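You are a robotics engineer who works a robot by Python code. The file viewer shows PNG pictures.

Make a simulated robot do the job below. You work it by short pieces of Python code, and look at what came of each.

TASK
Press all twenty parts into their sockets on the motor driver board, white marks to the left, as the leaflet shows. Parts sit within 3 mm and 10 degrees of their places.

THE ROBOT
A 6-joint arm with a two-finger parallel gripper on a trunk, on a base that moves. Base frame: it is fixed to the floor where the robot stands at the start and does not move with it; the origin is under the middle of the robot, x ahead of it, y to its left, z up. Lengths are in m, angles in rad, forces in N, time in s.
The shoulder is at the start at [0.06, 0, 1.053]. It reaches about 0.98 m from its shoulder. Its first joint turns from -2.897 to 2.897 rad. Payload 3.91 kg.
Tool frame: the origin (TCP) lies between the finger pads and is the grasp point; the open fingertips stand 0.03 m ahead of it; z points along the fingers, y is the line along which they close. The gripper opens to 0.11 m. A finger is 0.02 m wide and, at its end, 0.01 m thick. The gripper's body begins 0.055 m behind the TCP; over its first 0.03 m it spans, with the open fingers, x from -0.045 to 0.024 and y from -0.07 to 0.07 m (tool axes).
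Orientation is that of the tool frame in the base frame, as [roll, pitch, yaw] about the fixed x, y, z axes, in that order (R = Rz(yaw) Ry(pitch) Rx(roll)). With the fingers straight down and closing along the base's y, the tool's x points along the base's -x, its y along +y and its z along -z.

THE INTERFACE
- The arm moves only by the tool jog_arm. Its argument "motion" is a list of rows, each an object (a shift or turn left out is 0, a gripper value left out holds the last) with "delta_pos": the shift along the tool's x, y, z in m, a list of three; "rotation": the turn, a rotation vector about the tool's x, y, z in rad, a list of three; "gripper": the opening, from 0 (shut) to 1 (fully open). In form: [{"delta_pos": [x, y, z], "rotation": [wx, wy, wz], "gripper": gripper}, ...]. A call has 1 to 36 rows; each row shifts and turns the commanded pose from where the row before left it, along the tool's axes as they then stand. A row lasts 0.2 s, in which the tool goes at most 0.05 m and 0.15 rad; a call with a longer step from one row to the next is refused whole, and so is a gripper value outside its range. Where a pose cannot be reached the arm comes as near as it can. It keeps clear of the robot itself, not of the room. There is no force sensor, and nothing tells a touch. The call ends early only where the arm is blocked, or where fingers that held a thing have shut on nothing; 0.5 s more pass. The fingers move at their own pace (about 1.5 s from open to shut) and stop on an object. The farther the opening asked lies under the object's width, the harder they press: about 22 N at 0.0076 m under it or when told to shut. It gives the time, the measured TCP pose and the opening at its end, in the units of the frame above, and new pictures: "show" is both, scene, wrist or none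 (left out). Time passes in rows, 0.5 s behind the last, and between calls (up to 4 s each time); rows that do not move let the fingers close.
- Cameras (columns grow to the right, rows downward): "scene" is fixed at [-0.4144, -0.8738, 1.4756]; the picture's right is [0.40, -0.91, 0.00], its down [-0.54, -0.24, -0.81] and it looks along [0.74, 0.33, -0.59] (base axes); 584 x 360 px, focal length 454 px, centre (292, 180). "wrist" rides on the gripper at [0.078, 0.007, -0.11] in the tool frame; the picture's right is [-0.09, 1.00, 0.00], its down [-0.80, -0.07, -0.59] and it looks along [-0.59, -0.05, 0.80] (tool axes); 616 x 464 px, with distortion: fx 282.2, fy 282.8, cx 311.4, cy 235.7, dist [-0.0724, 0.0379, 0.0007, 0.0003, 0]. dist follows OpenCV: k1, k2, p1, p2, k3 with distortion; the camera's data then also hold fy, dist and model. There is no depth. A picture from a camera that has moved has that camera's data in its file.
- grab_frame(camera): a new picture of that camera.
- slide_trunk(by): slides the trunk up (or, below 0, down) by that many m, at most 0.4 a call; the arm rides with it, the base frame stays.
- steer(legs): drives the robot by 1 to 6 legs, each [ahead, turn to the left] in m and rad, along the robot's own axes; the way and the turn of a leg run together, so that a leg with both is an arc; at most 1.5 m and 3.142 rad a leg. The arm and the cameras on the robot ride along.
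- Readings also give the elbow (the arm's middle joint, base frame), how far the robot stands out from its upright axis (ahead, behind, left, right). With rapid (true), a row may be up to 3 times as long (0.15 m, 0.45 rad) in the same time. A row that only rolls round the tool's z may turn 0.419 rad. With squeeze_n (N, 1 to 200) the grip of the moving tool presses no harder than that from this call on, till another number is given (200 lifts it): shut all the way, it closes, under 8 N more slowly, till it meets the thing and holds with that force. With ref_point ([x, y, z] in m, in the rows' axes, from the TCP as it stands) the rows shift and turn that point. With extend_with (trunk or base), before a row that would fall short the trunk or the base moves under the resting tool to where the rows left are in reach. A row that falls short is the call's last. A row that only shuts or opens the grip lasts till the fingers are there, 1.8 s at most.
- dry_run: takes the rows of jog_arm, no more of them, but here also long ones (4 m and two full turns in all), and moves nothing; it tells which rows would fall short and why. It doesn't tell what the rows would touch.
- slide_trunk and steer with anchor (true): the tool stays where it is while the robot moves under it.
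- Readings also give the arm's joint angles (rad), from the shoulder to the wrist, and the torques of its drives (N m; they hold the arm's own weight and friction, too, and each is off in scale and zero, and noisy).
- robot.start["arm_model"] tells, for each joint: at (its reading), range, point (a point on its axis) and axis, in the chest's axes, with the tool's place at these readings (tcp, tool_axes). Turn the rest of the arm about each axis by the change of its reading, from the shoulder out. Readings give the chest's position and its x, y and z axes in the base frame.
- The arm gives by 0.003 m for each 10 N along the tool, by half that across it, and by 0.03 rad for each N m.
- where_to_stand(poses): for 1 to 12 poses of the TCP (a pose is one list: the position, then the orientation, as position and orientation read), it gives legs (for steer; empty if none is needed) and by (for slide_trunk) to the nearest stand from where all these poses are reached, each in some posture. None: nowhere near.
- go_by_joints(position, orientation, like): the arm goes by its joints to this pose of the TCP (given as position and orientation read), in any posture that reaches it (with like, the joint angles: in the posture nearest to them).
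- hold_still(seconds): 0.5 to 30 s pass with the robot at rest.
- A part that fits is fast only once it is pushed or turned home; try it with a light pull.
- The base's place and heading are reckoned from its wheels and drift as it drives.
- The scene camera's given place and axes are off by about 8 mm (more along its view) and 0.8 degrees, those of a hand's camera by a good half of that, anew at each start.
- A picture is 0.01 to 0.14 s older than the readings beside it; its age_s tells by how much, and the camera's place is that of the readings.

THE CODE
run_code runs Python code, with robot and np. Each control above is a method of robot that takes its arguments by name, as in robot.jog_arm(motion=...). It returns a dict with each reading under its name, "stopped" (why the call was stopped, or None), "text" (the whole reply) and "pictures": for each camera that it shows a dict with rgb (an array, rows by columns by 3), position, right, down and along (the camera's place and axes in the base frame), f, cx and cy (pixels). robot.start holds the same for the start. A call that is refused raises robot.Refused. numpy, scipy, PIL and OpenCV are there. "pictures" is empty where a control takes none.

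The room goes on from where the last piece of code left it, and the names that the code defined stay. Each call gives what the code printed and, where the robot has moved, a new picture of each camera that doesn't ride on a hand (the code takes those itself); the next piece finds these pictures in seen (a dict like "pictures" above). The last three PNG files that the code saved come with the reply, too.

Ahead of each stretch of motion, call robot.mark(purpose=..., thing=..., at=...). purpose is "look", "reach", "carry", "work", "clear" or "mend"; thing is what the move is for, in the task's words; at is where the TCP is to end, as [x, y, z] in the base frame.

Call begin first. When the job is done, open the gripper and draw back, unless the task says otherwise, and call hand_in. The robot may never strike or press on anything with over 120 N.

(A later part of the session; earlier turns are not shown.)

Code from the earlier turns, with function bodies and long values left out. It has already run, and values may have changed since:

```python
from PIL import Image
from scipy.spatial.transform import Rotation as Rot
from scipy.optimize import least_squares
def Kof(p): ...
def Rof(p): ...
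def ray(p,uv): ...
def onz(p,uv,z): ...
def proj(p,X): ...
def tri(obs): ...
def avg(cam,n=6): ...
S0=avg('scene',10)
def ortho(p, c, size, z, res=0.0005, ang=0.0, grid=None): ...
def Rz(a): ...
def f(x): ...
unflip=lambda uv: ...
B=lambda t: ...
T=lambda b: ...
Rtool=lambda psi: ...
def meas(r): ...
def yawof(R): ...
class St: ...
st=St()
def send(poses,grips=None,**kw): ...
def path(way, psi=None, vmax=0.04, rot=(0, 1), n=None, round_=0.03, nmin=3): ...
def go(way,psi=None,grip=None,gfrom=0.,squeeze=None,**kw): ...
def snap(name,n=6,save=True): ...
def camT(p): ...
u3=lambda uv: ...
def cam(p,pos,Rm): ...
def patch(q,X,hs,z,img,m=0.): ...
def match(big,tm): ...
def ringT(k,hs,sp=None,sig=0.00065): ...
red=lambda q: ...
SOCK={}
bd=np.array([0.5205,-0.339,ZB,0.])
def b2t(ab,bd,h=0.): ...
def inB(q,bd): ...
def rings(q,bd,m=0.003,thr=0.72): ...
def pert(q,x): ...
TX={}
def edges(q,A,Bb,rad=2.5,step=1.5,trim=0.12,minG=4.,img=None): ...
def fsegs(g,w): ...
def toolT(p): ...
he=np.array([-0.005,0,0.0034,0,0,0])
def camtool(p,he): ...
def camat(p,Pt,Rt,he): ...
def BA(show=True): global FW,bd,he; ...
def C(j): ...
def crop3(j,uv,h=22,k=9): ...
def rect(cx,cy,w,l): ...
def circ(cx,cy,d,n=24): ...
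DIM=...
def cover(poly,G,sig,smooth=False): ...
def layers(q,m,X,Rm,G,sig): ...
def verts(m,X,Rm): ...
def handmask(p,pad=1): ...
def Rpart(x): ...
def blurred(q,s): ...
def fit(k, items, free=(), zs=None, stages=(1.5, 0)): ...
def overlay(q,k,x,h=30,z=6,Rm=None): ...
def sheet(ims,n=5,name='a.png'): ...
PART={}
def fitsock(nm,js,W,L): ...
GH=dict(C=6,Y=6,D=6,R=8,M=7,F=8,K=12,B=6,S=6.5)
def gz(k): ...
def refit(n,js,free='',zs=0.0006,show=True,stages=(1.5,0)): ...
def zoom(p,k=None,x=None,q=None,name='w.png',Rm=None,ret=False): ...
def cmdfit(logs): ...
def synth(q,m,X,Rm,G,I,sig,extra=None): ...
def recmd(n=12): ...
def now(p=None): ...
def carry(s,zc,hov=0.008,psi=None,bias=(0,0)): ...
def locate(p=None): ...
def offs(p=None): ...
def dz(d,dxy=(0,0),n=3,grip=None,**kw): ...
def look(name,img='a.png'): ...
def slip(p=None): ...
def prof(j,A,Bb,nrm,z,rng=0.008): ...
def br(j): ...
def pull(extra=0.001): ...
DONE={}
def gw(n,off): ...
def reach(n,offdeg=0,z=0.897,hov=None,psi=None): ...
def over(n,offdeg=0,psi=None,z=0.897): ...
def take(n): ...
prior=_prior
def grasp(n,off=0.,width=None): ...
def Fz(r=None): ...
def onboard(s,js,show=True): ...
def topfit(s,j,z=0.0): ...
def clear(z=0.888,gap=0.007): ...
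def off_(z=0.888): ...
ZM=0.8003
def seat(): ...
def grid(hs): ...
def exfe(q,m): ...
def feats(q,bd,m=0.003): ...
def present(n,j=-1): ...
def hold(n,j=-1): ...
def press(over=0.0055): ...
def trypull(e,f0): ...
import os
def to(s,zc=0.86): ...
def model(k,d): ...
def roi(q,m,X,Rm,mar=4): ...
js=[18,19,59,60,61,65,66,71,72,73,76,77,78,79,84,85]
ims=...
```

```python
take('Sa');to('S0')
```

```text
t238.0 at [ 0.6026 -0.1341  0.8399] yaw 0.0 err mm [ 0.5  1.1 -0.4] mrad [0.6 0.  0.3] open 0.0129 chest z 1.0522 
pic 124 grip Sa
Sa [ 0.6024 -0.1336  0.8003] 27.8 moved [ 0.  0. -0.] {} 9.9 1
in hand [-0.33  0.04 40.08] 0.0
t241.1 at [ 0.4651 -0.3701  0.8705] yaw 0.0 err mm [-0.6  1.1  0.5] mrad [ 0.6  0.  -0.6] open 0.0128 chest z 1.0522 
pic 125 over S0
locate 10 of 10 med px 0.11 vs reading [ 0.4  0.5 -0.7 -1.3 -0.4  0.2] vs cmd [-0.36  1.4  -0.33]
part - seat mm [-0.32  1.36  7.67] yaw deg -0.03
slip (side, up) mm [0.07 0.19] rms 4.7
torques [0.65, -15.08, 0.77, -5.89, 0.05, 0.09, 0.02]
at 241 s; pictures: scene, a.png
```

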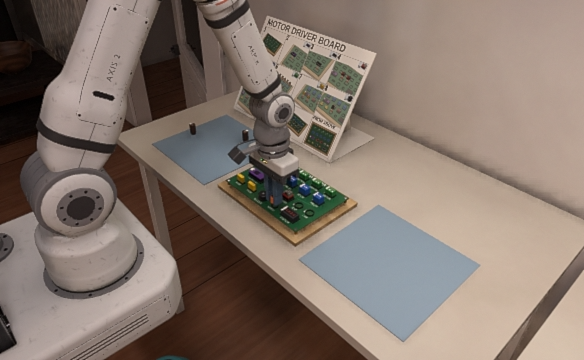

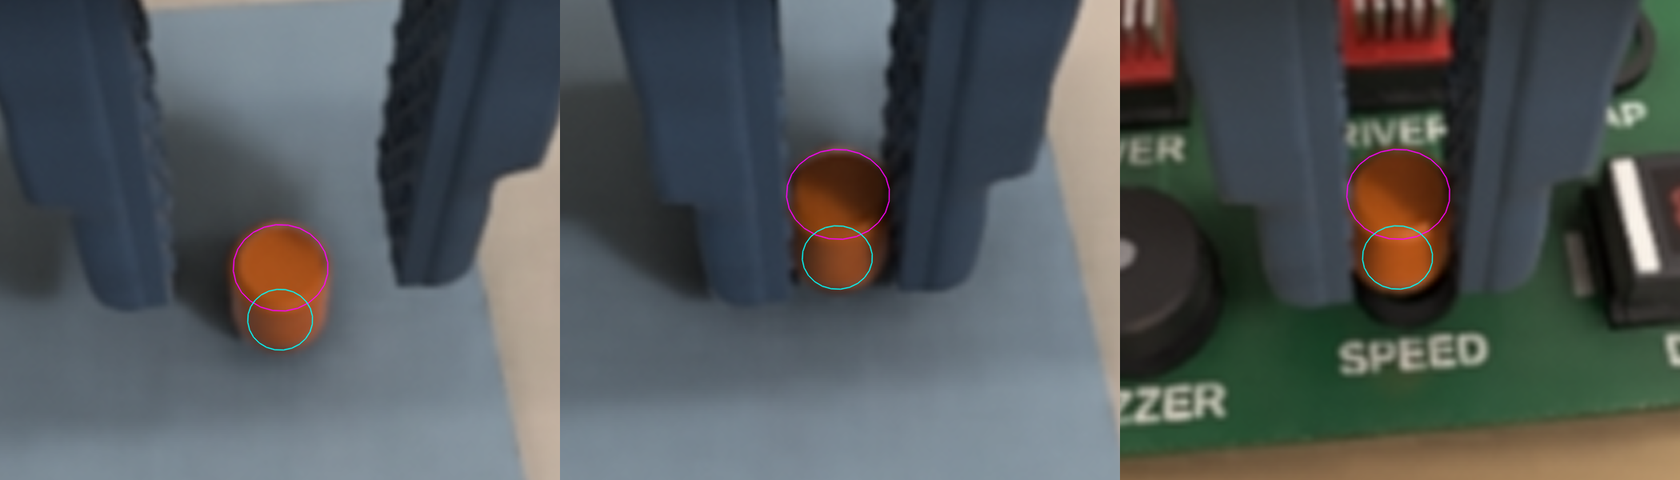

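```python
assert seat()
off_()
q=C(-1)
for nm in('tS0','tY0'):
    t=TX[nm];TX[nm+'b']=dict(X=t['X'],hs=t['hs'],T=patch(inB(q,bd),t['X'],t['hs'],0,red(q))[0])
Image.fromarray(np.clip(np.hstack([TX[n]['T'] for n in('tS0b','tY0b')]),0,255).astype(np.uint8)).resize((888,116)).save('b.png')
over('Kb',90);os.remove('w.png')
```

```text
part - seat mm [-0.32  1.36  7.67] yaw deg -0.03
t242.2 at [ 0.4672 -0.371   0.8627] yaw 0.0 err mm [1.3 1.2 5.8] mrad [-0.6 -2.  -0.6] open 0.0128 chest z 1.0528 
torques [0.76, -9.2, 0.68, -3.83, 0.05, -0.12, 0.06]
pic 126 press S0
locate 8 of 8 med px 0.08 vs reading [-0.4 -0.5 -0.8 -2.2 -0.3 -0.2] vs cmd [0.43 1.14 4.62]
part - seat mm [ 0.81 -0.05 -0.45] yaw deg -0.04
slip (side, up) mm [0.11 0.13] rms 5.0
press force 15.7 N
t243.0 at [ 0.4673 -0.371   0.8627] yaw 0.0 err mm [1.5 1.2 0.2] mrad [ 0.6  2.  -0.6] open 0.0127 chest z 1.0517 
torques [1.27, -16.63, 0.69, -7.12, -0.14, -0.25, 0.1]
pic 127 pull S0
locate 8 of 8 med px 0.07 vs reading [-0.1  0.  -1.1 -1.7 -0.4  0.3] vs cmd [ 0.57  1.08 -1.  ]
part - seat mm [ 0.76 -0.05 -0.49] yaw deg -0.05
pull force 3.2 N
FAST rise -0.04 mm
t244.4 at [ 0.467  -0.3695  0.8875] yaw 0.0 err mm [ 1.1  2.8 -0.5] mrad [ 2.6  2.  -0.6] open 0.0197 chest z 1.0518 
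pic 128 cleared S0
locate 11 of 11 med px 0.10 vs reading [ 0.3 -0.1  0.  -1.6 -1.5 -0.2] vs cmd [ 1.24  2.14 -0.67]
S0 128 cleared S0 [ 0.05 -0.08  0.  ] deg 2.5 slope [ 0.47 -0.06] rms 8.7
t247.4 at [ 0.6139 -0.0745  0.8724] yaw -0.4 err mm [ 1.   0.6 -0.1] mrad [ 2.6 -3.   3.6] open 0.0317 chest z 1.0518 
pic 129 over Kb
Kb [ 0.6126 -0.076   0.8003] -89.9 moved [-0.2 -0.9  0.3] {} 5.9 1
contrast 97
at 247 s; pictures: scene, b.png, a.png
```

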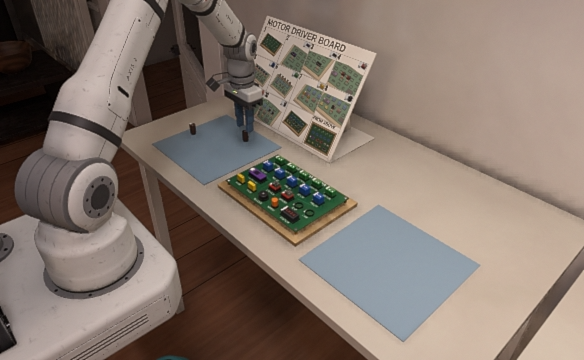

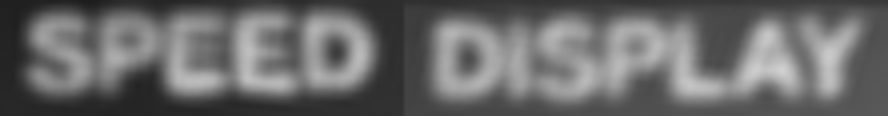

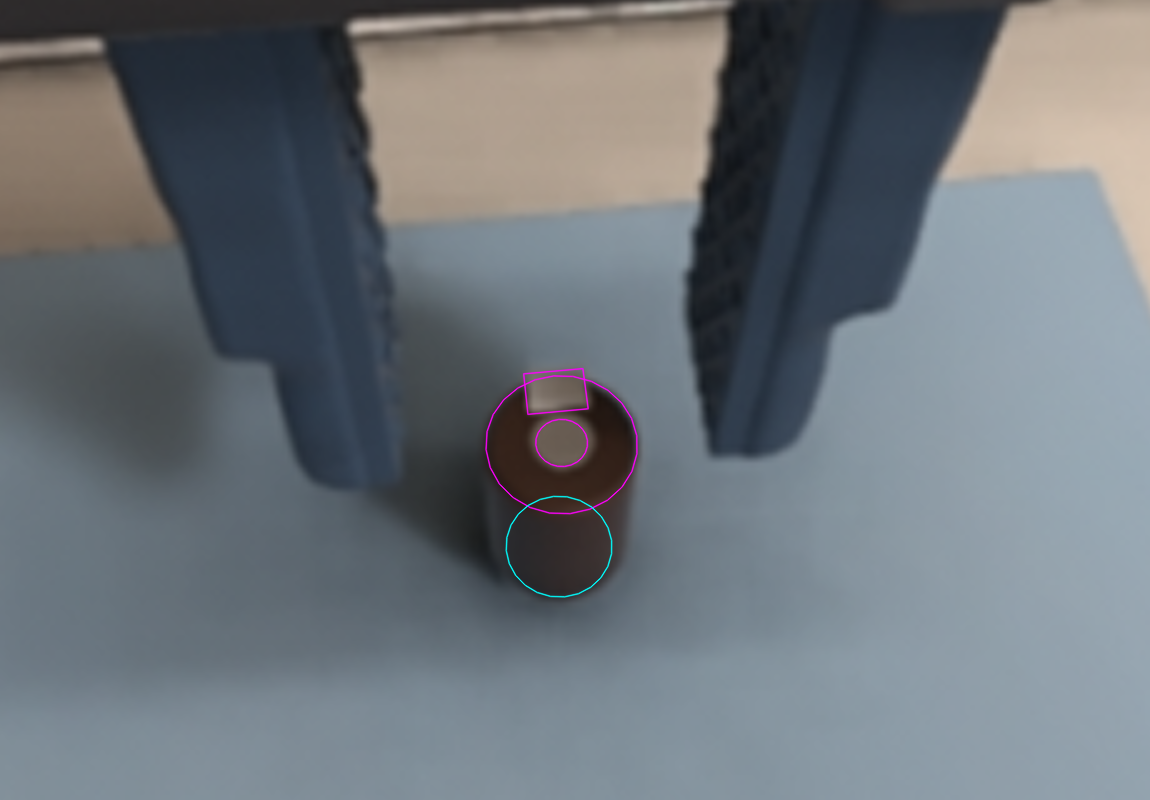

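```python
_model4=model
def model(k,d):
    m=_model4(k,d)
    if k=='K': m[2]=(circ(0,0,7.1),d['H']+.2,d['H']+.2)
    return m
GH['K']=18.5
refit('Kb',[-1],'W my ml mw',zs=0.0001,stages=(0,))
take('Kb')
```

```text
Kb [ 0.6126 -0.076   0.8003] -90.1 moved [ 0.  0. -0.] {'W': 17.64, 'my': 6.72, 'ml': 5.51, 'mw': 7.05} 5.1 1
t249.3 at [ 0.613  -0.0753  0.8497] yaw -1.1 err mm [0.8 0.8 0.9] mrad [ 3.6 -2.1 -7.4] open 0.0168 chest z 1.0519 
pic 130 grip Kb
Kb [ 0.6118 -0.0746  0.8003] -91.9 moved [-0.9 -0.  -0. ] {} 4.5 1
in hand [ 0.98 -0.02 49.29] -90.86
at 249 s; pictures: scene, b.png
```

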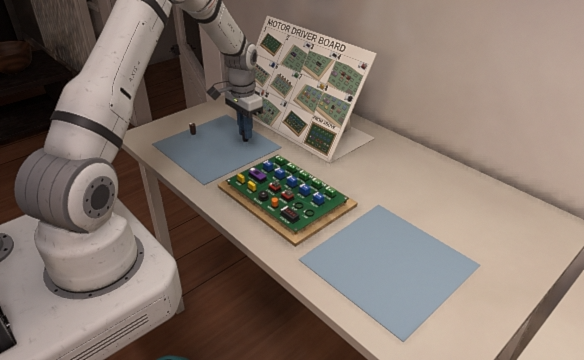

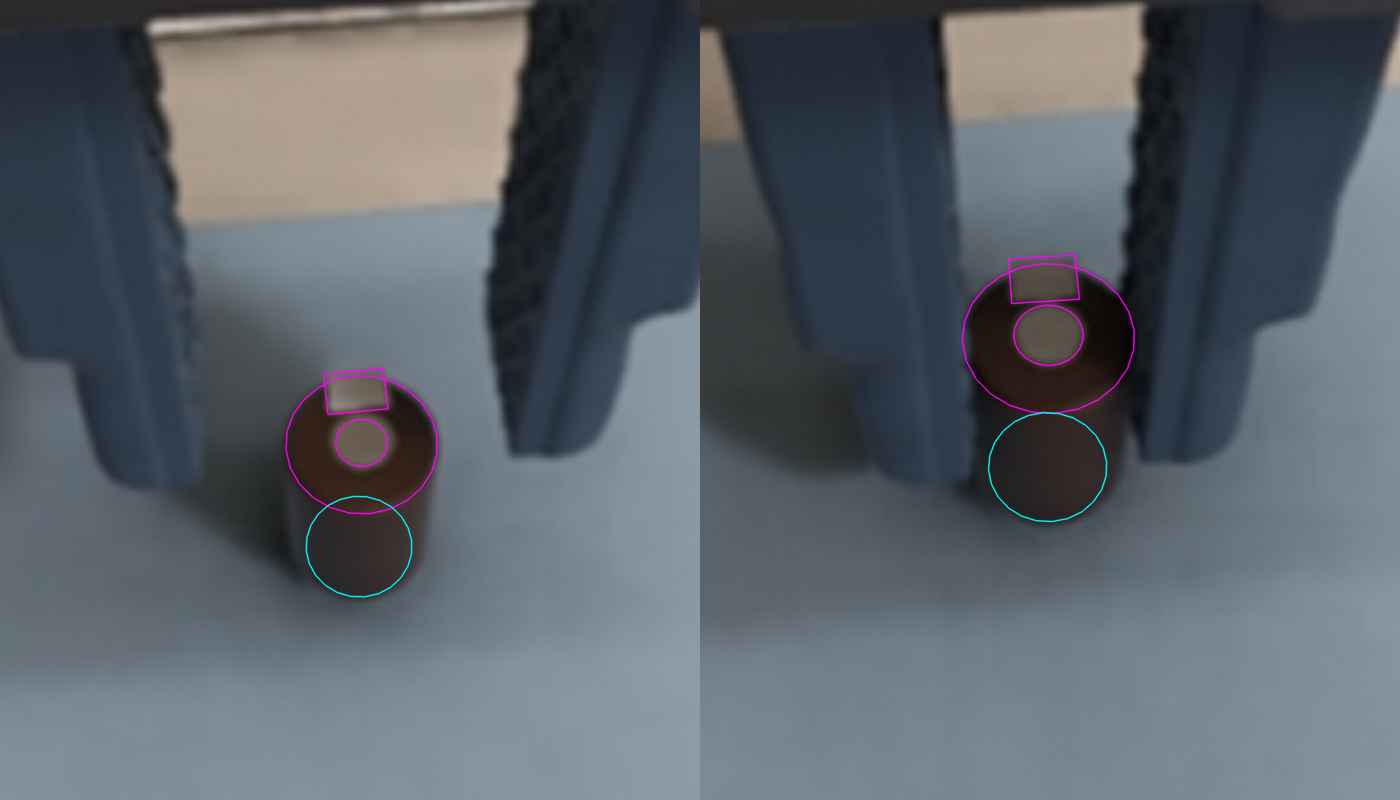

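```python
to('K0');Image.fromarray(st.pics[-1]['rgb'][:300][::-1,::-1]).resize((616*2,300*2),Image.LANCZOS).save('w.png');print(list(st.pics[-1]['obs']))
```

```text
t253.3 at [ 0.5057 -0.4048  0.8795] yaw 90.6 err mm [-0.3  1.3  0.3] mrad [-4.  -2.6 -6.1] open 0.0168 chest z 1.0518 
pic 131 over K0
locate 7 of 7 med px 0.10 vs reading [-0.8 -0.4 -0.   0.1 -0.5 -0. ] vs cmd [-0.93  0.64  0.59]
part - seat mm [-0.75  0.49  8.59] yaw deg -0.33
slip (side, up) mm [ 0.06 -0.66] rms 12.3
torques [0.1, -17.53, 0.58, -6.47, 0.06, 0.14, 0.02]
['tM2', 'tM3', 'tM4', 'tR4', 'tK0', 'tK1', 'tY0b']
at 253 s; pictures: scene, a.png, w.png
```

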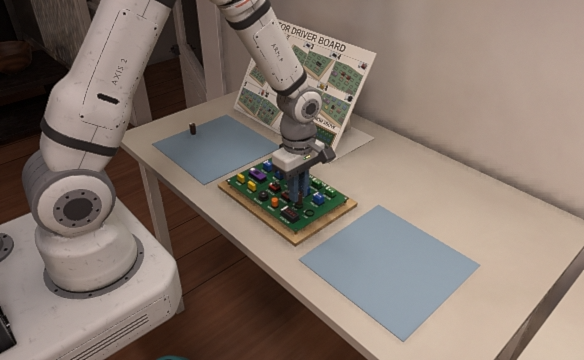

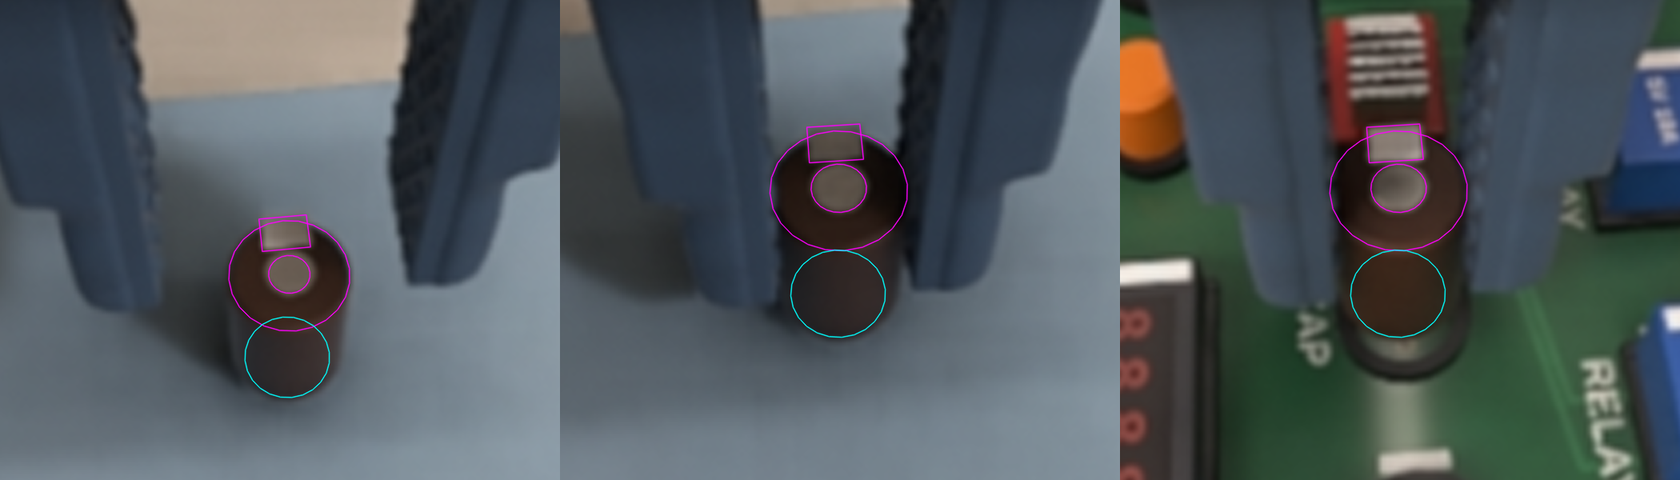

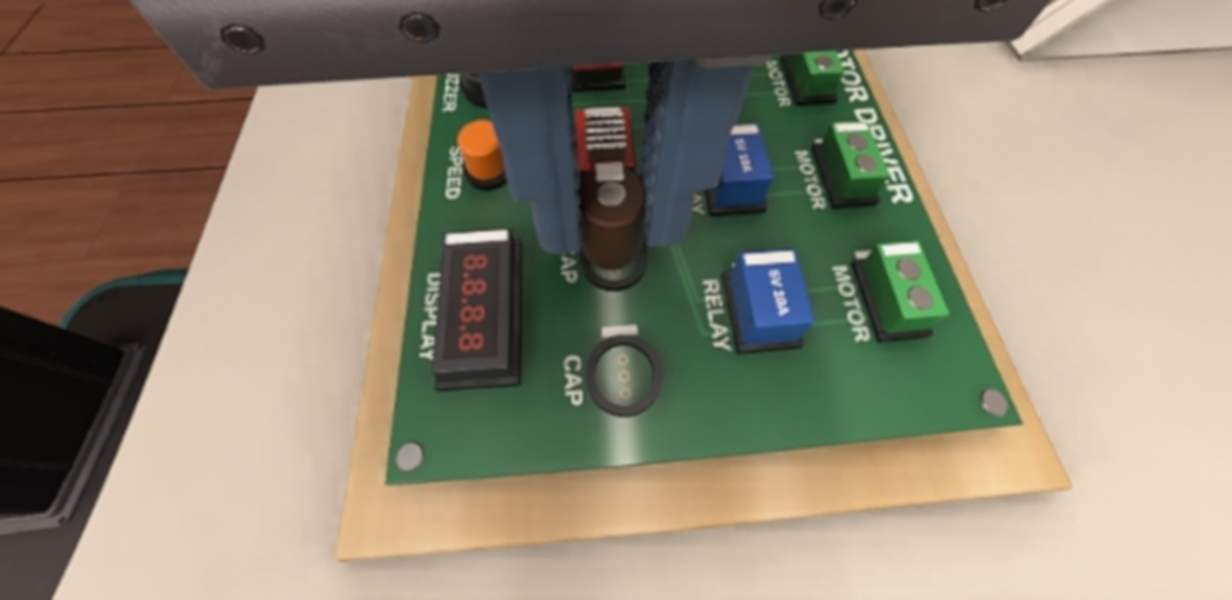

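```python
ok=seat()
if ok: off_(0.898)
```

```text
part - seat mm [-0.75  0.49  8.59] yaw deg -0.33
t254.4 at [ 0.506  -0.4062  0.8708] yaw 90.7 err mm [-0.5  0.3  5.6] mrad [ 0.  -1.6 -4.1] open 0.0168 chest z 1.054 
torques [0.89, -10.92, 0.77, -4.46, -0.26, -0.68, 0.05]
pic 132 press K0
locate 5 of 5 med px 0.11 vs reading [ 0.   0.3  1.2  0.1  0.2 -0.3] vs cmd [-0.53  0.68  6.39]
part - seat mm [0.1  0.26 0.4 ] yaw deg -0.31
slip (side, up) mm [ 0.04 -0.71] rms 12.3
press force 17.0 N
t255.1 at [ 0.5059 -0.4062  0.8708] yaw 90.7 err mm [-0.6  0.3 -0.6] mrad [ 0.  -1.6 -4.1] open 0.0168 chest z 1.0524 
torques [1.16, -16.11, 0.67, -5.59, -0.37, 0.26, 0.13]
pic 133 pull K0
locate 5 of 5 med px 0.10 vs reading [ 0.   0.3  1.2  0.1  0.2 -0.3] vs cmd [-0.57  0.65  0.19]
part - seat mm [0.09 0.25 0.46] yaw deg -0.32
pull force -3.1 N
t255.6 at [ 0.506  -0.4062  0.8708] yaw 90.7 err mm [-0.5  0.3 -1.7] mrad [-2.  -1.6 -4.1] open 0.0168 chest z 1.0525 
torques [0.21, -20.24, 0.79, -7.13, -0.05, 0.17, 0.07]
pic 134 pull K0
locate 5 of 5 med px 0.11 vs reading [-0.   0.3  1.2  0.1  0.2 -0.2] vs cmd [-0.54  0.74 -0.92]
part - seat mm [0.09 0.25 0.44] yaw deg -0.31
pull force 6.5 N
FAST rise 0.04 mm
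t257.3 at [ 0.5077 -0.4046  0.8978] yaw 90.7 err mm [ 1.2  1.9 -0.2] mrad [-2.  -1.6 -4.1] open 0.0238 chest z 1.0526 
pic 135 cleared K0
locate 11 of 11 med px 0.14 vs reading [-0.8  0.2  0.1 -0.5 -0.6 -0.1] vs cmd [0.03 2.   0.13]
K0 135 cleared K0 [0.32 0.42 0.  ] deg 1.6 slope [0.04 0.46] rms 7.2
Traceback (most recent call last):
  File "code88", line 3, in <module>
    if ok: off_(0.898)
           ~~~~^^^^^^^
  File "code57", line 19, in off_
    assert up<0.00042,'part may have risen'
           ^^^^^^^^^^
AssertionError: part may have risen
at 257 s; pictures: scene, a.png
```

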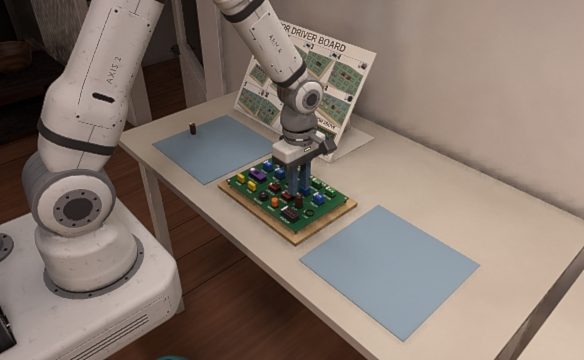

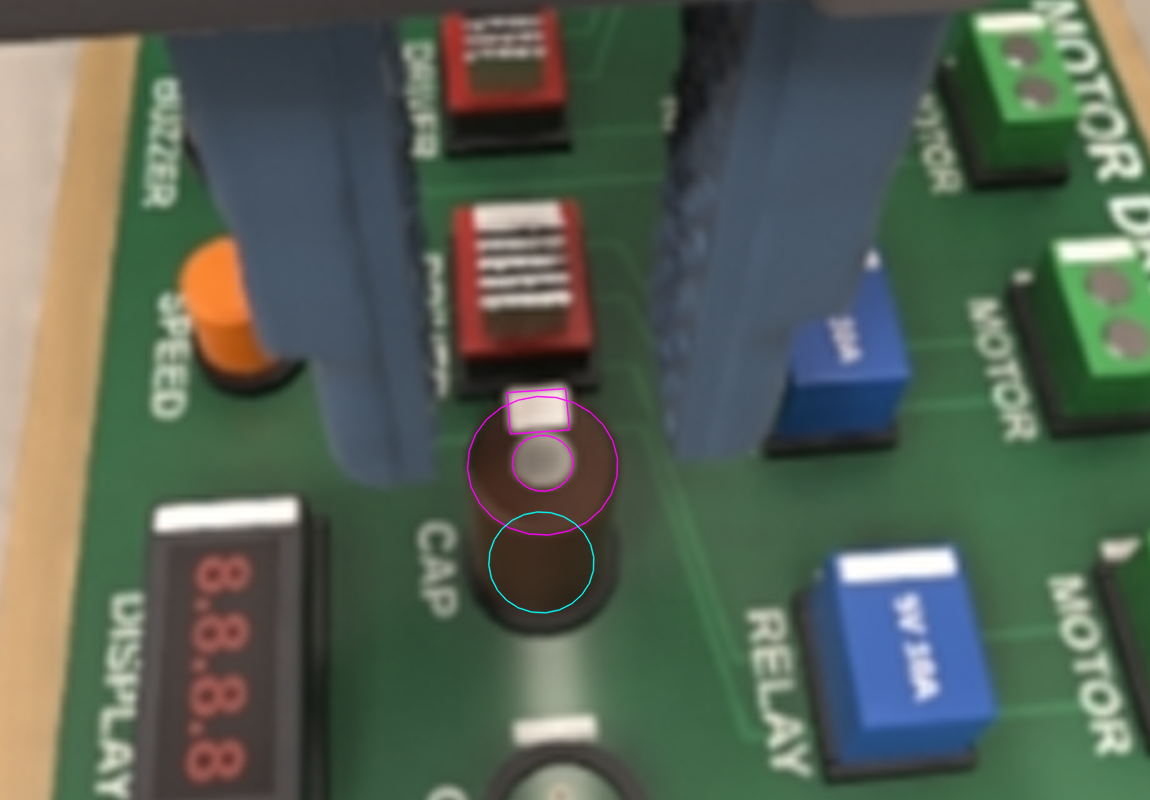

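```python
for j in(132,133,134,135): topfit('K0',j)
zt=DIM['K']['H']/1000+0.0005
def toppatch(j,s,z,hs,m=0.): q=C(j);return patch(inB(q,bd),SOCK[s],hs,z,q['rgb'][...,1].astype(np.float32),m)[0]
for j in(133,134,135): print(j,match(toppatch(j,'K0',zt,(0.005,0.007),0.002),toppatch(132,'K0',zt,(0.005,0.007))))
for j in(132,135):
    topfit('R4',j);topfit('M4',j)
Image.fromarray(np.clip(np.hstack([toppatch(j,'K0',zt,(0.012,0.012)) for j in(132,134,135)]),0,255).astype(np.uint8)).resize((97*3*5,97*5),Image.BICUBIC).save('a.png')
```

```text
K0 132 press K0 [0.4  0.47 0.  ] deg 1.2 slope [0.05 0.57] rms 7.7
K0 133 pull K0 [0.39 0.5  0.  ] deg 1.5 slope [0.06 0.57] rms 7.7
K0 134 pull K0 [0.41 0.54 0.  ] deg 1.5 slope [0.05 0.57] rms 7.6
K0 135 cleared K0 [0.32 0.42 0.  ] deg 1.6 slope [0.04 0.46] rms 7.2
133 (array([-0.,  0.]), 0.9992161989212036)
134 (array([-0.    ,  0.0001]), 0.9989109039306641)
135 (array([-0.0001,  0.    ]), 0.9551106095314026)
R4 132 press K0 [ 0.3 -0.   0. ] deg -0.3 slope [0.36 0.38] rms 7.3
M4 132 press K0 [0.11 0.12 0.  ] deg -1.0 slope [0.63 0.37] rms 8.3
R4 135 cleared K0 [ 0.19 -0.02  0.  ] deg -0.2 slope [0.3  0.31] rms 6.6
M4 135 cleared K0 [0.02 0.09 0.  ] deg -0.8 slope [0.53 0.3 ] rms 8.7
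at 257 s; pictures: a.png
```

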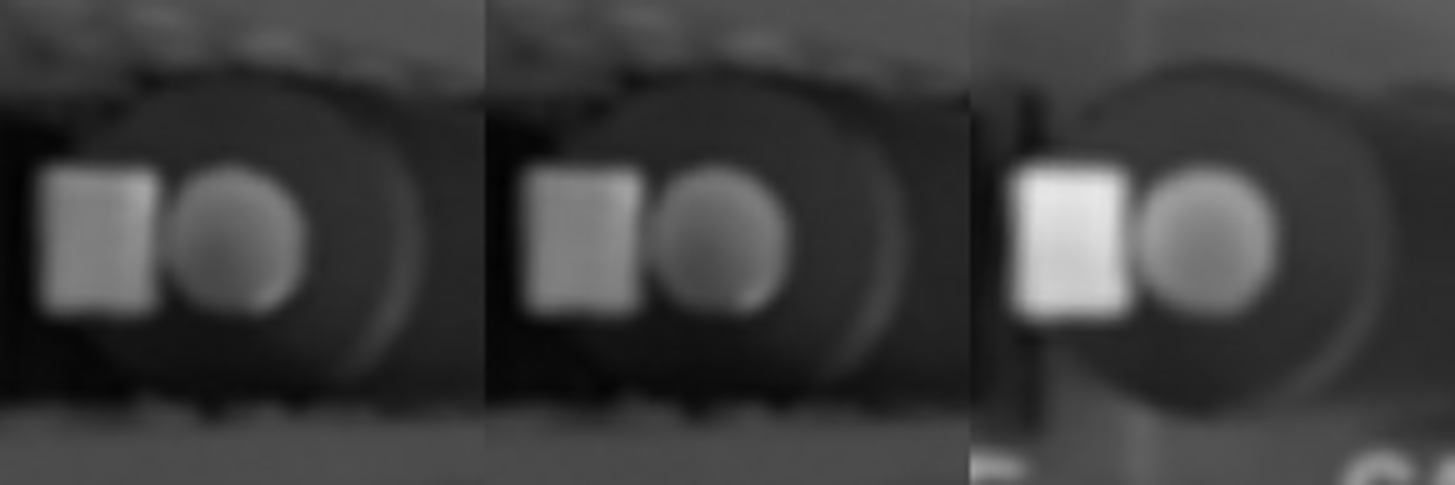

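```python
DIM['K']['H']=31.4
def trypull(e,f0):
    F=Fz();p=st.pics[-1];lag=(p['tP']-T(p['cP']))[2];neutral=0.6*(lag-f0)+0.4*F*0.00032
    e2,_=pull(neutral+0.0009-lag-0.0002);print('pull force %.1f N'%-Fz())
    for i in range(2):
        if e2[2]-e[2]<0.0003 and -Fz()<1.3:
            dz(min((2.6+Fz())*0.0002,0.0008),n=1);e2,_=look('pull '+st.s);print('pull force %.1f N'%-Fz())
    ok=e2[2]-e[2]<0.0003 and -Fz()>=1.3;print('FAST' if ok else 'LOOSE','rise %.2f mm'%((e2[2]-e[2])*1000));return ok
over('Ka',90,z=0.904);take('Ka');to('K1',0.867)
Image.fromarray(st.pics[-1]['rgb'][:300][::-1,::-1]).resize((616*2,300*2),Image.LANCZOS).save('w.png');print(list(st.pics[-1]['obs']))
```

```text
t261.2 at [0.5257 0.0594 0.8732] yaw 99.8 err mm [2.5 1.3 0.2] mrad [-0.6  3.5 -8.2] open 0.0317 chest z 1.0526 
pic 136 over Ka
Ka [0.5242 0.0576 0.8003] 8.2 moved [ 1.  -0.5  0.3] {} 5.1 1
contrast 87
t263.0 at [0.5248 0.0585 0.8475] yaw 100.3 err mm [ 1.5  1.2 -1.3] mrad [ 0.5  2.7 -0.2] open 0.0166 chest z 1.0527 
pic 137 grip Ka
Ka [0.5248 0.0579 0.8003] 6.9 moved [ 0.   0.2 -0. ] {} 5.6 1
in hand [ 0.05 -0.08 48.28] -93.47
t267.7 at [ 0.5068 -0.4417  0.8776] yaw 93.4 err mm [ 0.8  0.3 -0.6] mrad [ 2.  -0.3 -1.7] open 0.0166 chest z 1.0526 
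pic 138 over K1
few features ['tM3', 'tM4']
part - seat mm [ 1.11 -0.03  7.17] yaw deg -0.09
slip (side, up) mm [-0.04  0.23] rms 8.0
torques [-0.3, -17.63, 0.59, -6.4, 0.01, 0.0, 0.07]
Traceback (most recent call last):
  File "code90", line 11, in <module>
    Image.fromarray(st.pics[-1]['rgb'][:300][::-1,::-1]).resize((616*2,300*2),Image.LANCZOS).save('w.png');print(list(st.pics[-1]['obs']))
                                                                                                                      ~~~~~~~~~~~^^^^^^^
KeyError: 'obs'
at 268 s; pictures: scene, a.png, w.png
```

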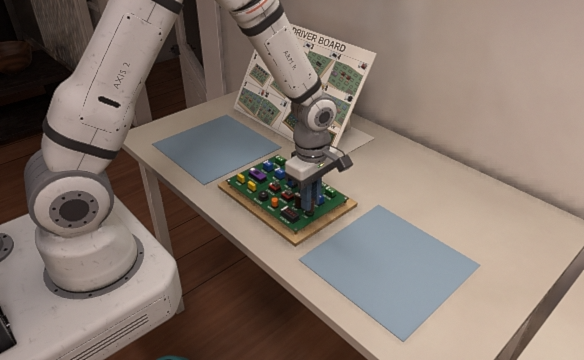

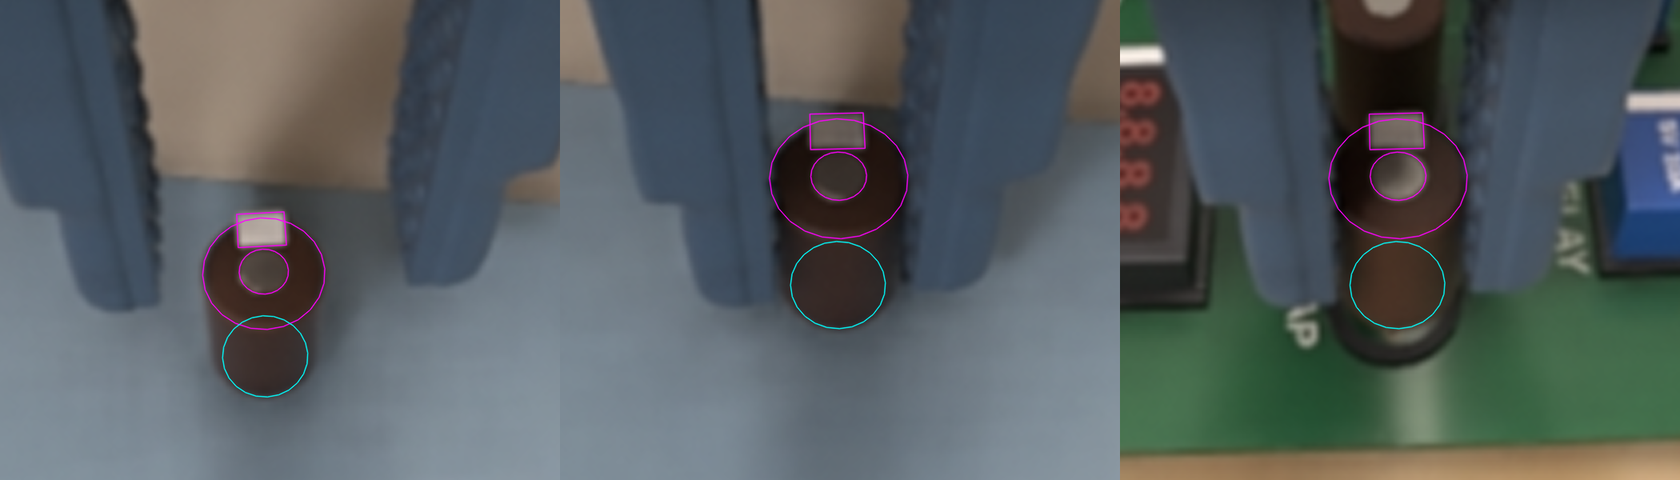

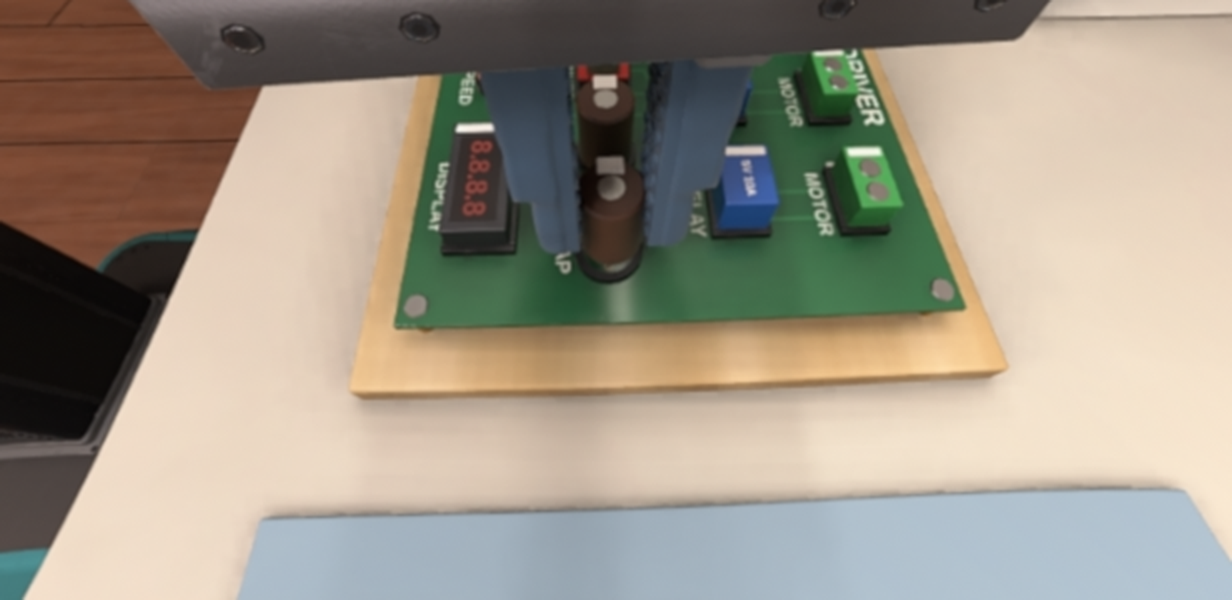

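```python
lum=lambda q:q['rgb'][...,0].astype(np.float32)
F3={}
for nm,X,hs,j in [('s1',(0.080,-0.1194,0.001),(.005,.005),131),('s3',(-0.080,-0.1194,0.001),(.005,.005),131),('R4',(0.022,-0.086,0.0203),(.006,.009),131),('M4',(0.062,-0.087,0.0172),(.005,.009),131),('Y',(-0.061,-0.086,0.0143),(.005,.011),131),('K0',(-0.02,-0.066,0.0317),(.005,.007),135),('P',(-0.034,-0.1085,0),(.0035,.0035),135),('AY',(0.009,-0.096,0),(.0033,.005),135),('tM4',(*TX['tM4']['X'],0),TX['tM4']['hs'],135),('tM3',(*TX['tM3']['X'],0),TX['tM3']['hs'],135)]:
    F3[nm]=dict(X=np.array(X),hs=hs,T=patch(inB(C(j),bd),X,hs,X[2],lum(C(j)))[0])
_locate=locate
def locate(p=None):
    p=st.pics[-1] if p is None else p;P0,R0=prior(p);d=np.zeros(6)
    mk=lambda d:inB(camat(p,P0+d[:3],Rot.from_rotvec(d[3:]).as_matrix()@R0,he),bd)
    for m in(0.003,0.0015):
        o={};q=mk(d)
        for nm,t in F3.items():
            dd,c=match(patch(q,t['X'],t['hs'],t['X'][2],lum(q),m)[0],t['T'])
            if c>0.8: o[nm]=(t['X'],proj(q,t['X']+[*dd,0])[0])
        X=np.array([v[0] for v in o.values()]);uv=np.array([v[1] for v in o.values()])
        d=least_squares(lambda d:np.r_[(proj(mk(d),X)-uv).ravel()/0.2,d[:3]/0.001,d[3:]/0.002],d,loss='soft_l1',x_scale=1e-3).x
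    e=np.linalg.norm(proj(mk(d),X)-uv,axis=1);p['tP']=P0+d[:3];p['tR']=Rot.from_rotvec(d[3:]).as_matrix()@R0
    print('locate',dict(zip(o,e.round(2).tolist())),'vs reading',(d*1000).round(1),'vs cmd',((p['tP']-T(p['cP']))*1000).round(2))
locate();e=offs()[0]
```

```text
locate {'s1': 0.28, 's3': 0.19, 'R4': 0.24, 'M4': 0.02, 'Y': 0.09, 'K0': 0.53, 'P': 0.21, 'AY': 0.07, 'tM4': 0.1, 'tM3': 0.07} vs reading [-0.5 -0.1  0.3 -0.3 -1.   0.3] vs cmd [ 0.59 -0.19 -0.51]
part - seat mm [ 0.68 -0.14  7.49] yaw deg -0.07
at 268 s; pictures: none, as the robot has not moved
```

```python
ok=seat();jp=139;print(topfit('K1',jp))
```

```text
part - seat mm [ 0.68 -0.14  7.49] yaw deg -0.07
t269.0 at [ 0.5066 -0.4404  0.8714] yaw 93.5 err mm [1.1 1.5 6.1] mrad [ 1.2 -2.5  0.3] open 0.0166 chest z 1.0528 
torques [1.34, -10.78, 0.7, -3.71, -0.33, -0.06, 0.14]
pic 139 press K1
locate {'s1': 0.3, 's3': 0.14, 'R4': 0.12, 'M4': 0.12, 'Y': 0.22, 'K0': 0.32, 'P': 0.2, 'AY': 0.15, 'tM4': 0.09, 'tM3': 0.04} vs reading [-0.6 -0.7 -0.7 -0.6  0.5  0.4] vs cmd [0.45 0.08 5.09]
part - seat mm [-0.01  0.26  0.19] yaw deg -0.03
slip (side, up) mm [-0.08  0.28] rms 8.5
press force 15.9 N
t269.7 at [ 0.5066 -0.4403  0.8714] yaw 93.5 err mm [ 1.1  1.6 -0.2] mrad [ 1.2 -2.5  0.3] open 0.0166 chest z 1.0522 
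torques [0.28, -17.15, 0.85, -4.98, -0.07, 0.76, 0.06]
pic 140 pull K1
locate {'s1': 0.29, 's3': 0.12, 'R4': 0.13, 'M4': 0.12, 'Y': 0.22, 'K0': 0.31, 'P': 0.2, 'AY': 0.14, 'tM4': 0.08, 'tM3': 0.03} vs reading [-0.6 -0.7 -0.7 -0.8  0.3  0.4] vs cmd [ 0.43  0.09 -1.19]
part - seat mm [0.   0.25 0.21] yaw deg -0.02
pull force 0.4 N
t270.1 at [ 0.5066 -0.4403  0.8714] yaw 93.5 err mm [ 1.1  1.6 -0.6] mrad [ 1.2 -2.5  0.3] open 0.0166 chest z 1.0523 
torques [0.56, -19.73, 0.61, -5.68, -0.09, 0.94, 0.08]
pic 141 pull K1
locate {'s1': 0.3, 's3': 0.11, 'R4': 0.13, 'M4': 0.13, 'Y': 0.21, 'K0': 0.31, 'P': 0.2, 'AY': 0.14, 'tM4': 0.09, 'tM3': 0.04} vs reading [-0.6 -0.7 -0.7 -0.8  0.2  0.5] vs cmd [ 0.43  0.09 -1.61]
part - seat mm [0.   0.25 0.21] yaw deg -0.02
pull force 6.8 N
FAST rise 0.02 mm
K1 139 press K1 [ 0.58  0.3  -0.  ] deg 4.0 slope [0.03 0.59] rms 8.9
[ 0.5066 -0.4418  0.8219  0.0711]
at 270 s; pictures: scene, a.png
```

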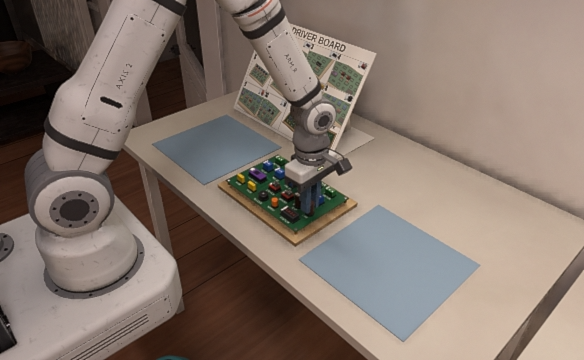

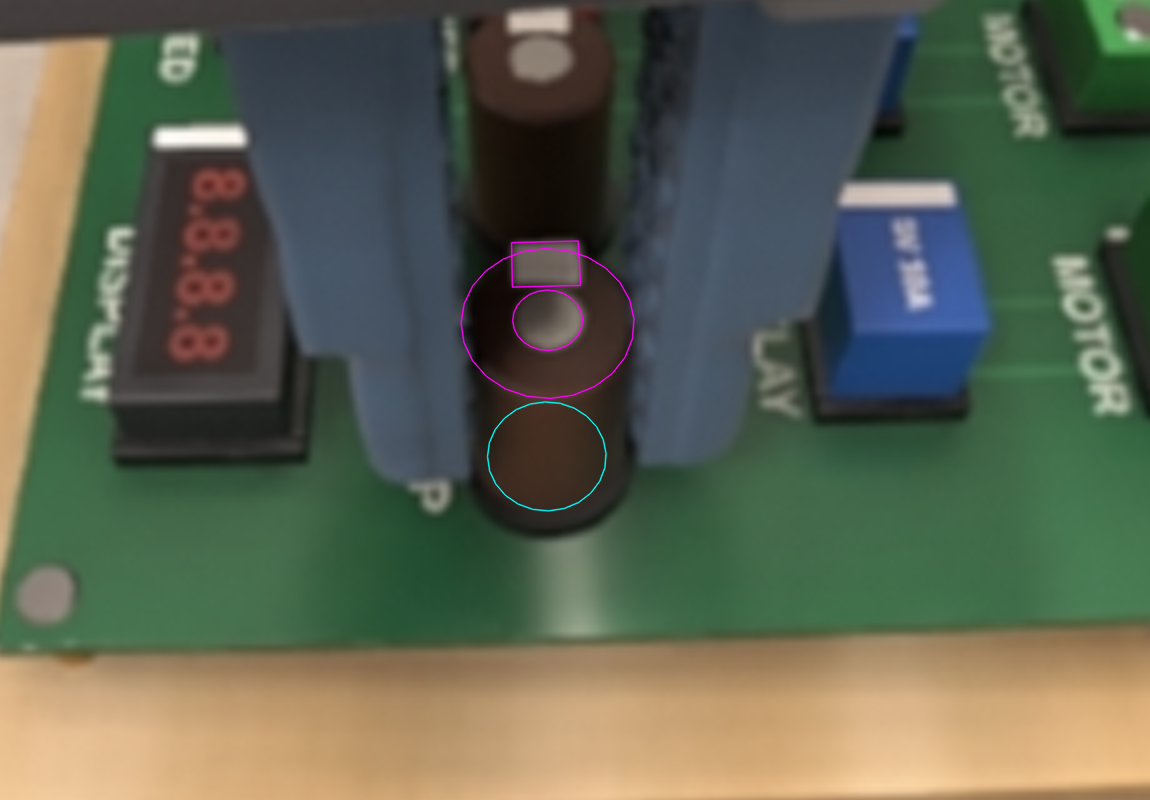

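```python
clear(0.9);p=snap('cleared K1',save=False);locate();j=len(st.pics)-1;topfit('K1',j)
d,c=match(toppatch(j,'K1',0.0317,(0.005,0.007),0.002),toppatch(139,'K1',0.0317,(0.005,0.007)));print(d*1000,c)
Image.fromarray(np.clip(np.hstack([toppatch(i,'K1',0.0317,(0.012,0.012)) for i in(139,141,j)]),0,255).astype(np.uint8)).resize((97*3*4,97*4),Image.BICUBIC).save('a.png')
```

```text
t272.1 at [ 0.5046 -0.4417  0.8993] yaw 93.5 err mm [-0.8  0.2 -0.7] mrad [-0.8 -2.6  0.3] open 0.0236 chest z 1.0524 
pic 142 cleared K1
locate {'s1': 0.13, 's3': 0.08, 'R4': 0.09, 'M4': 0.06, 'Y': 0.05, 'K0': 0.39, 'P': 0.13, 'AY': 0.1, 'tM4': 0.04, 'tM3': 0.06} vs reading [-0.1  0.4  0.2 -0.3  0.3 -0.4] vs cmd [-0.82  0.16 -0.02]
K1 142 cleared K1 [0.16 0.27 0.  ] deg -0.1 slope [0.03 0.48] rms 6.7
[-0.2488  0.1807] 0.843506395816803
at 272 s; pictures: scene, a.png
```

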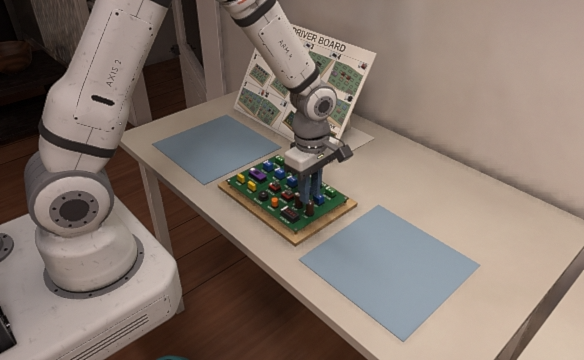

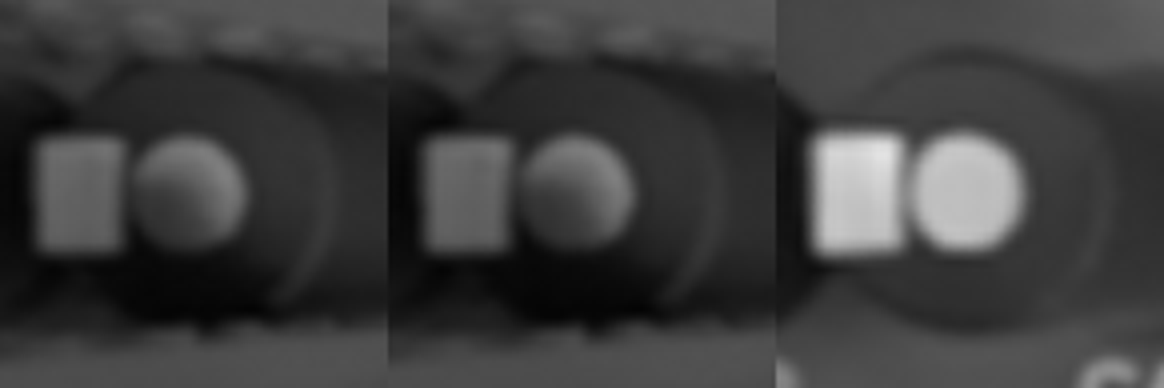

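```python
locate=_locate
c=T(st.P);end=[0.50,-0.345,0.995]
robot.mark(purpose='clear',thing='finished motor driver board',at=list(B(end)))
go([[c[0],c[1]+0.01,0.94],end],0.,grip=0.11,gfrom=0.15)
p=snap('final',10);locate();jf=len(st.pics)-1
for s in SOCK: topfit(s,jf)
Sf=avg('scene',8)
Image.fromarray(np.hstack([S0['rgb'][:,110:500],Sf['rgb'][:,110:500]])).resize((1560,720),Image.LANCZOS).save('b.png')
print(st.last['opening'],len(DONE))
```

```text
t275.2 at [ 0.4999 -0.3437  0.9956] yaw -0.4 err mm [-0.1  1.3  0.6] mrad [-4.6  0.  -7.7] open 0.1096 chest z 1.0524 
pic 143 final
locate 26 of 26 med px 0.13 vs reading [ 0.   0.  -0.2  0.8 -0.4  0.8] vs cmd [0.03 0.83 0.26]
M0 143 final [ 0.02 -0.35  0.  ] deg -0.5 slope [0.61 0.32] rms 6.7
M1 143 final [-0.16  0.15  0.  ] deg -0.1 slope [0.61 0.15] rms 13.7
M2 143 final [-0.29  0.06  0.  ] deg 0.1 slope [ 0.61 -0.01] rms 13.6
M3 143 final [-0.11  0.08  0.  ] deg -0.8 slope [ 0.61 -0.18] rms 12.7
M4 143 final [-0.24  0.04  0.  ] deg -0.9 slope [ 0.61 -0.35] rms 9.6
R0 143 final [0.18 0.09 0.  ] deg 0.1 slope [0.47 0.33] rms 9.5
R1 143 final [0.2  0.12 0.  ] deg -0.6 slope [0.47 0.16] rms 9.6
R2 143 final [ 0.13 -0.01  0.  ] deg -0.3 slope [ 0.47 -0.01] rms 9.5
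R3 143 final [ 0.18 -0.13  0.  ] deg -0.3 slope [ 0.47 -0.18] rms 9.1
R4 143 final [ 0.21 -0.1   0.  ] deg -0.6 slope [ 0.47 -0.35] rms 9.0
C0 143 final [0.32 0.05 0.  ] deg 0.3 slope [0.3  0.28] rms 5.1
D0 143 final [0.39 0.06 0.  ] deg 1.2 slope [0.3  0.04] rms 10.9
D1 143 final [0.18 0.17 0.  ] deg 0.4 slope [ 0.3  -0.12] rms 10.0
K0 143 final [ 0.28 -0.29  0.  ] deg 1.0 slope [ 0.32 -0.29] rms 8.5
K1 143 final [ 0.22 -0.32  0.  ] deg 1.5 slope [ 0.32 -0.43] rms 11.0
F0 143 final [0.09 0.18 0.  ] deg 0.2 slope [0.15 0.34] rms 8.6
F1 143 final [0.11 0.37 0.  ] deg -0.4 slope [0.15 0.18] rms 7.9
B0 143 final [-0.1   0.14  0.  ] deg 2.5 slope [0.15 0.02] rms 6.3
S0 143 final [ 0.12 -0.34  0.  ] deg -9.4 slope [ 0.15 -0.13] rms 6.7
Y0 143 final [ 0.52 -0.09 -0.  ] deg 0.9 slope [ 0.15 -0.32] rms 11.0
0.1096 20
at 275 s; pictures: scene, w.png, b.png
```

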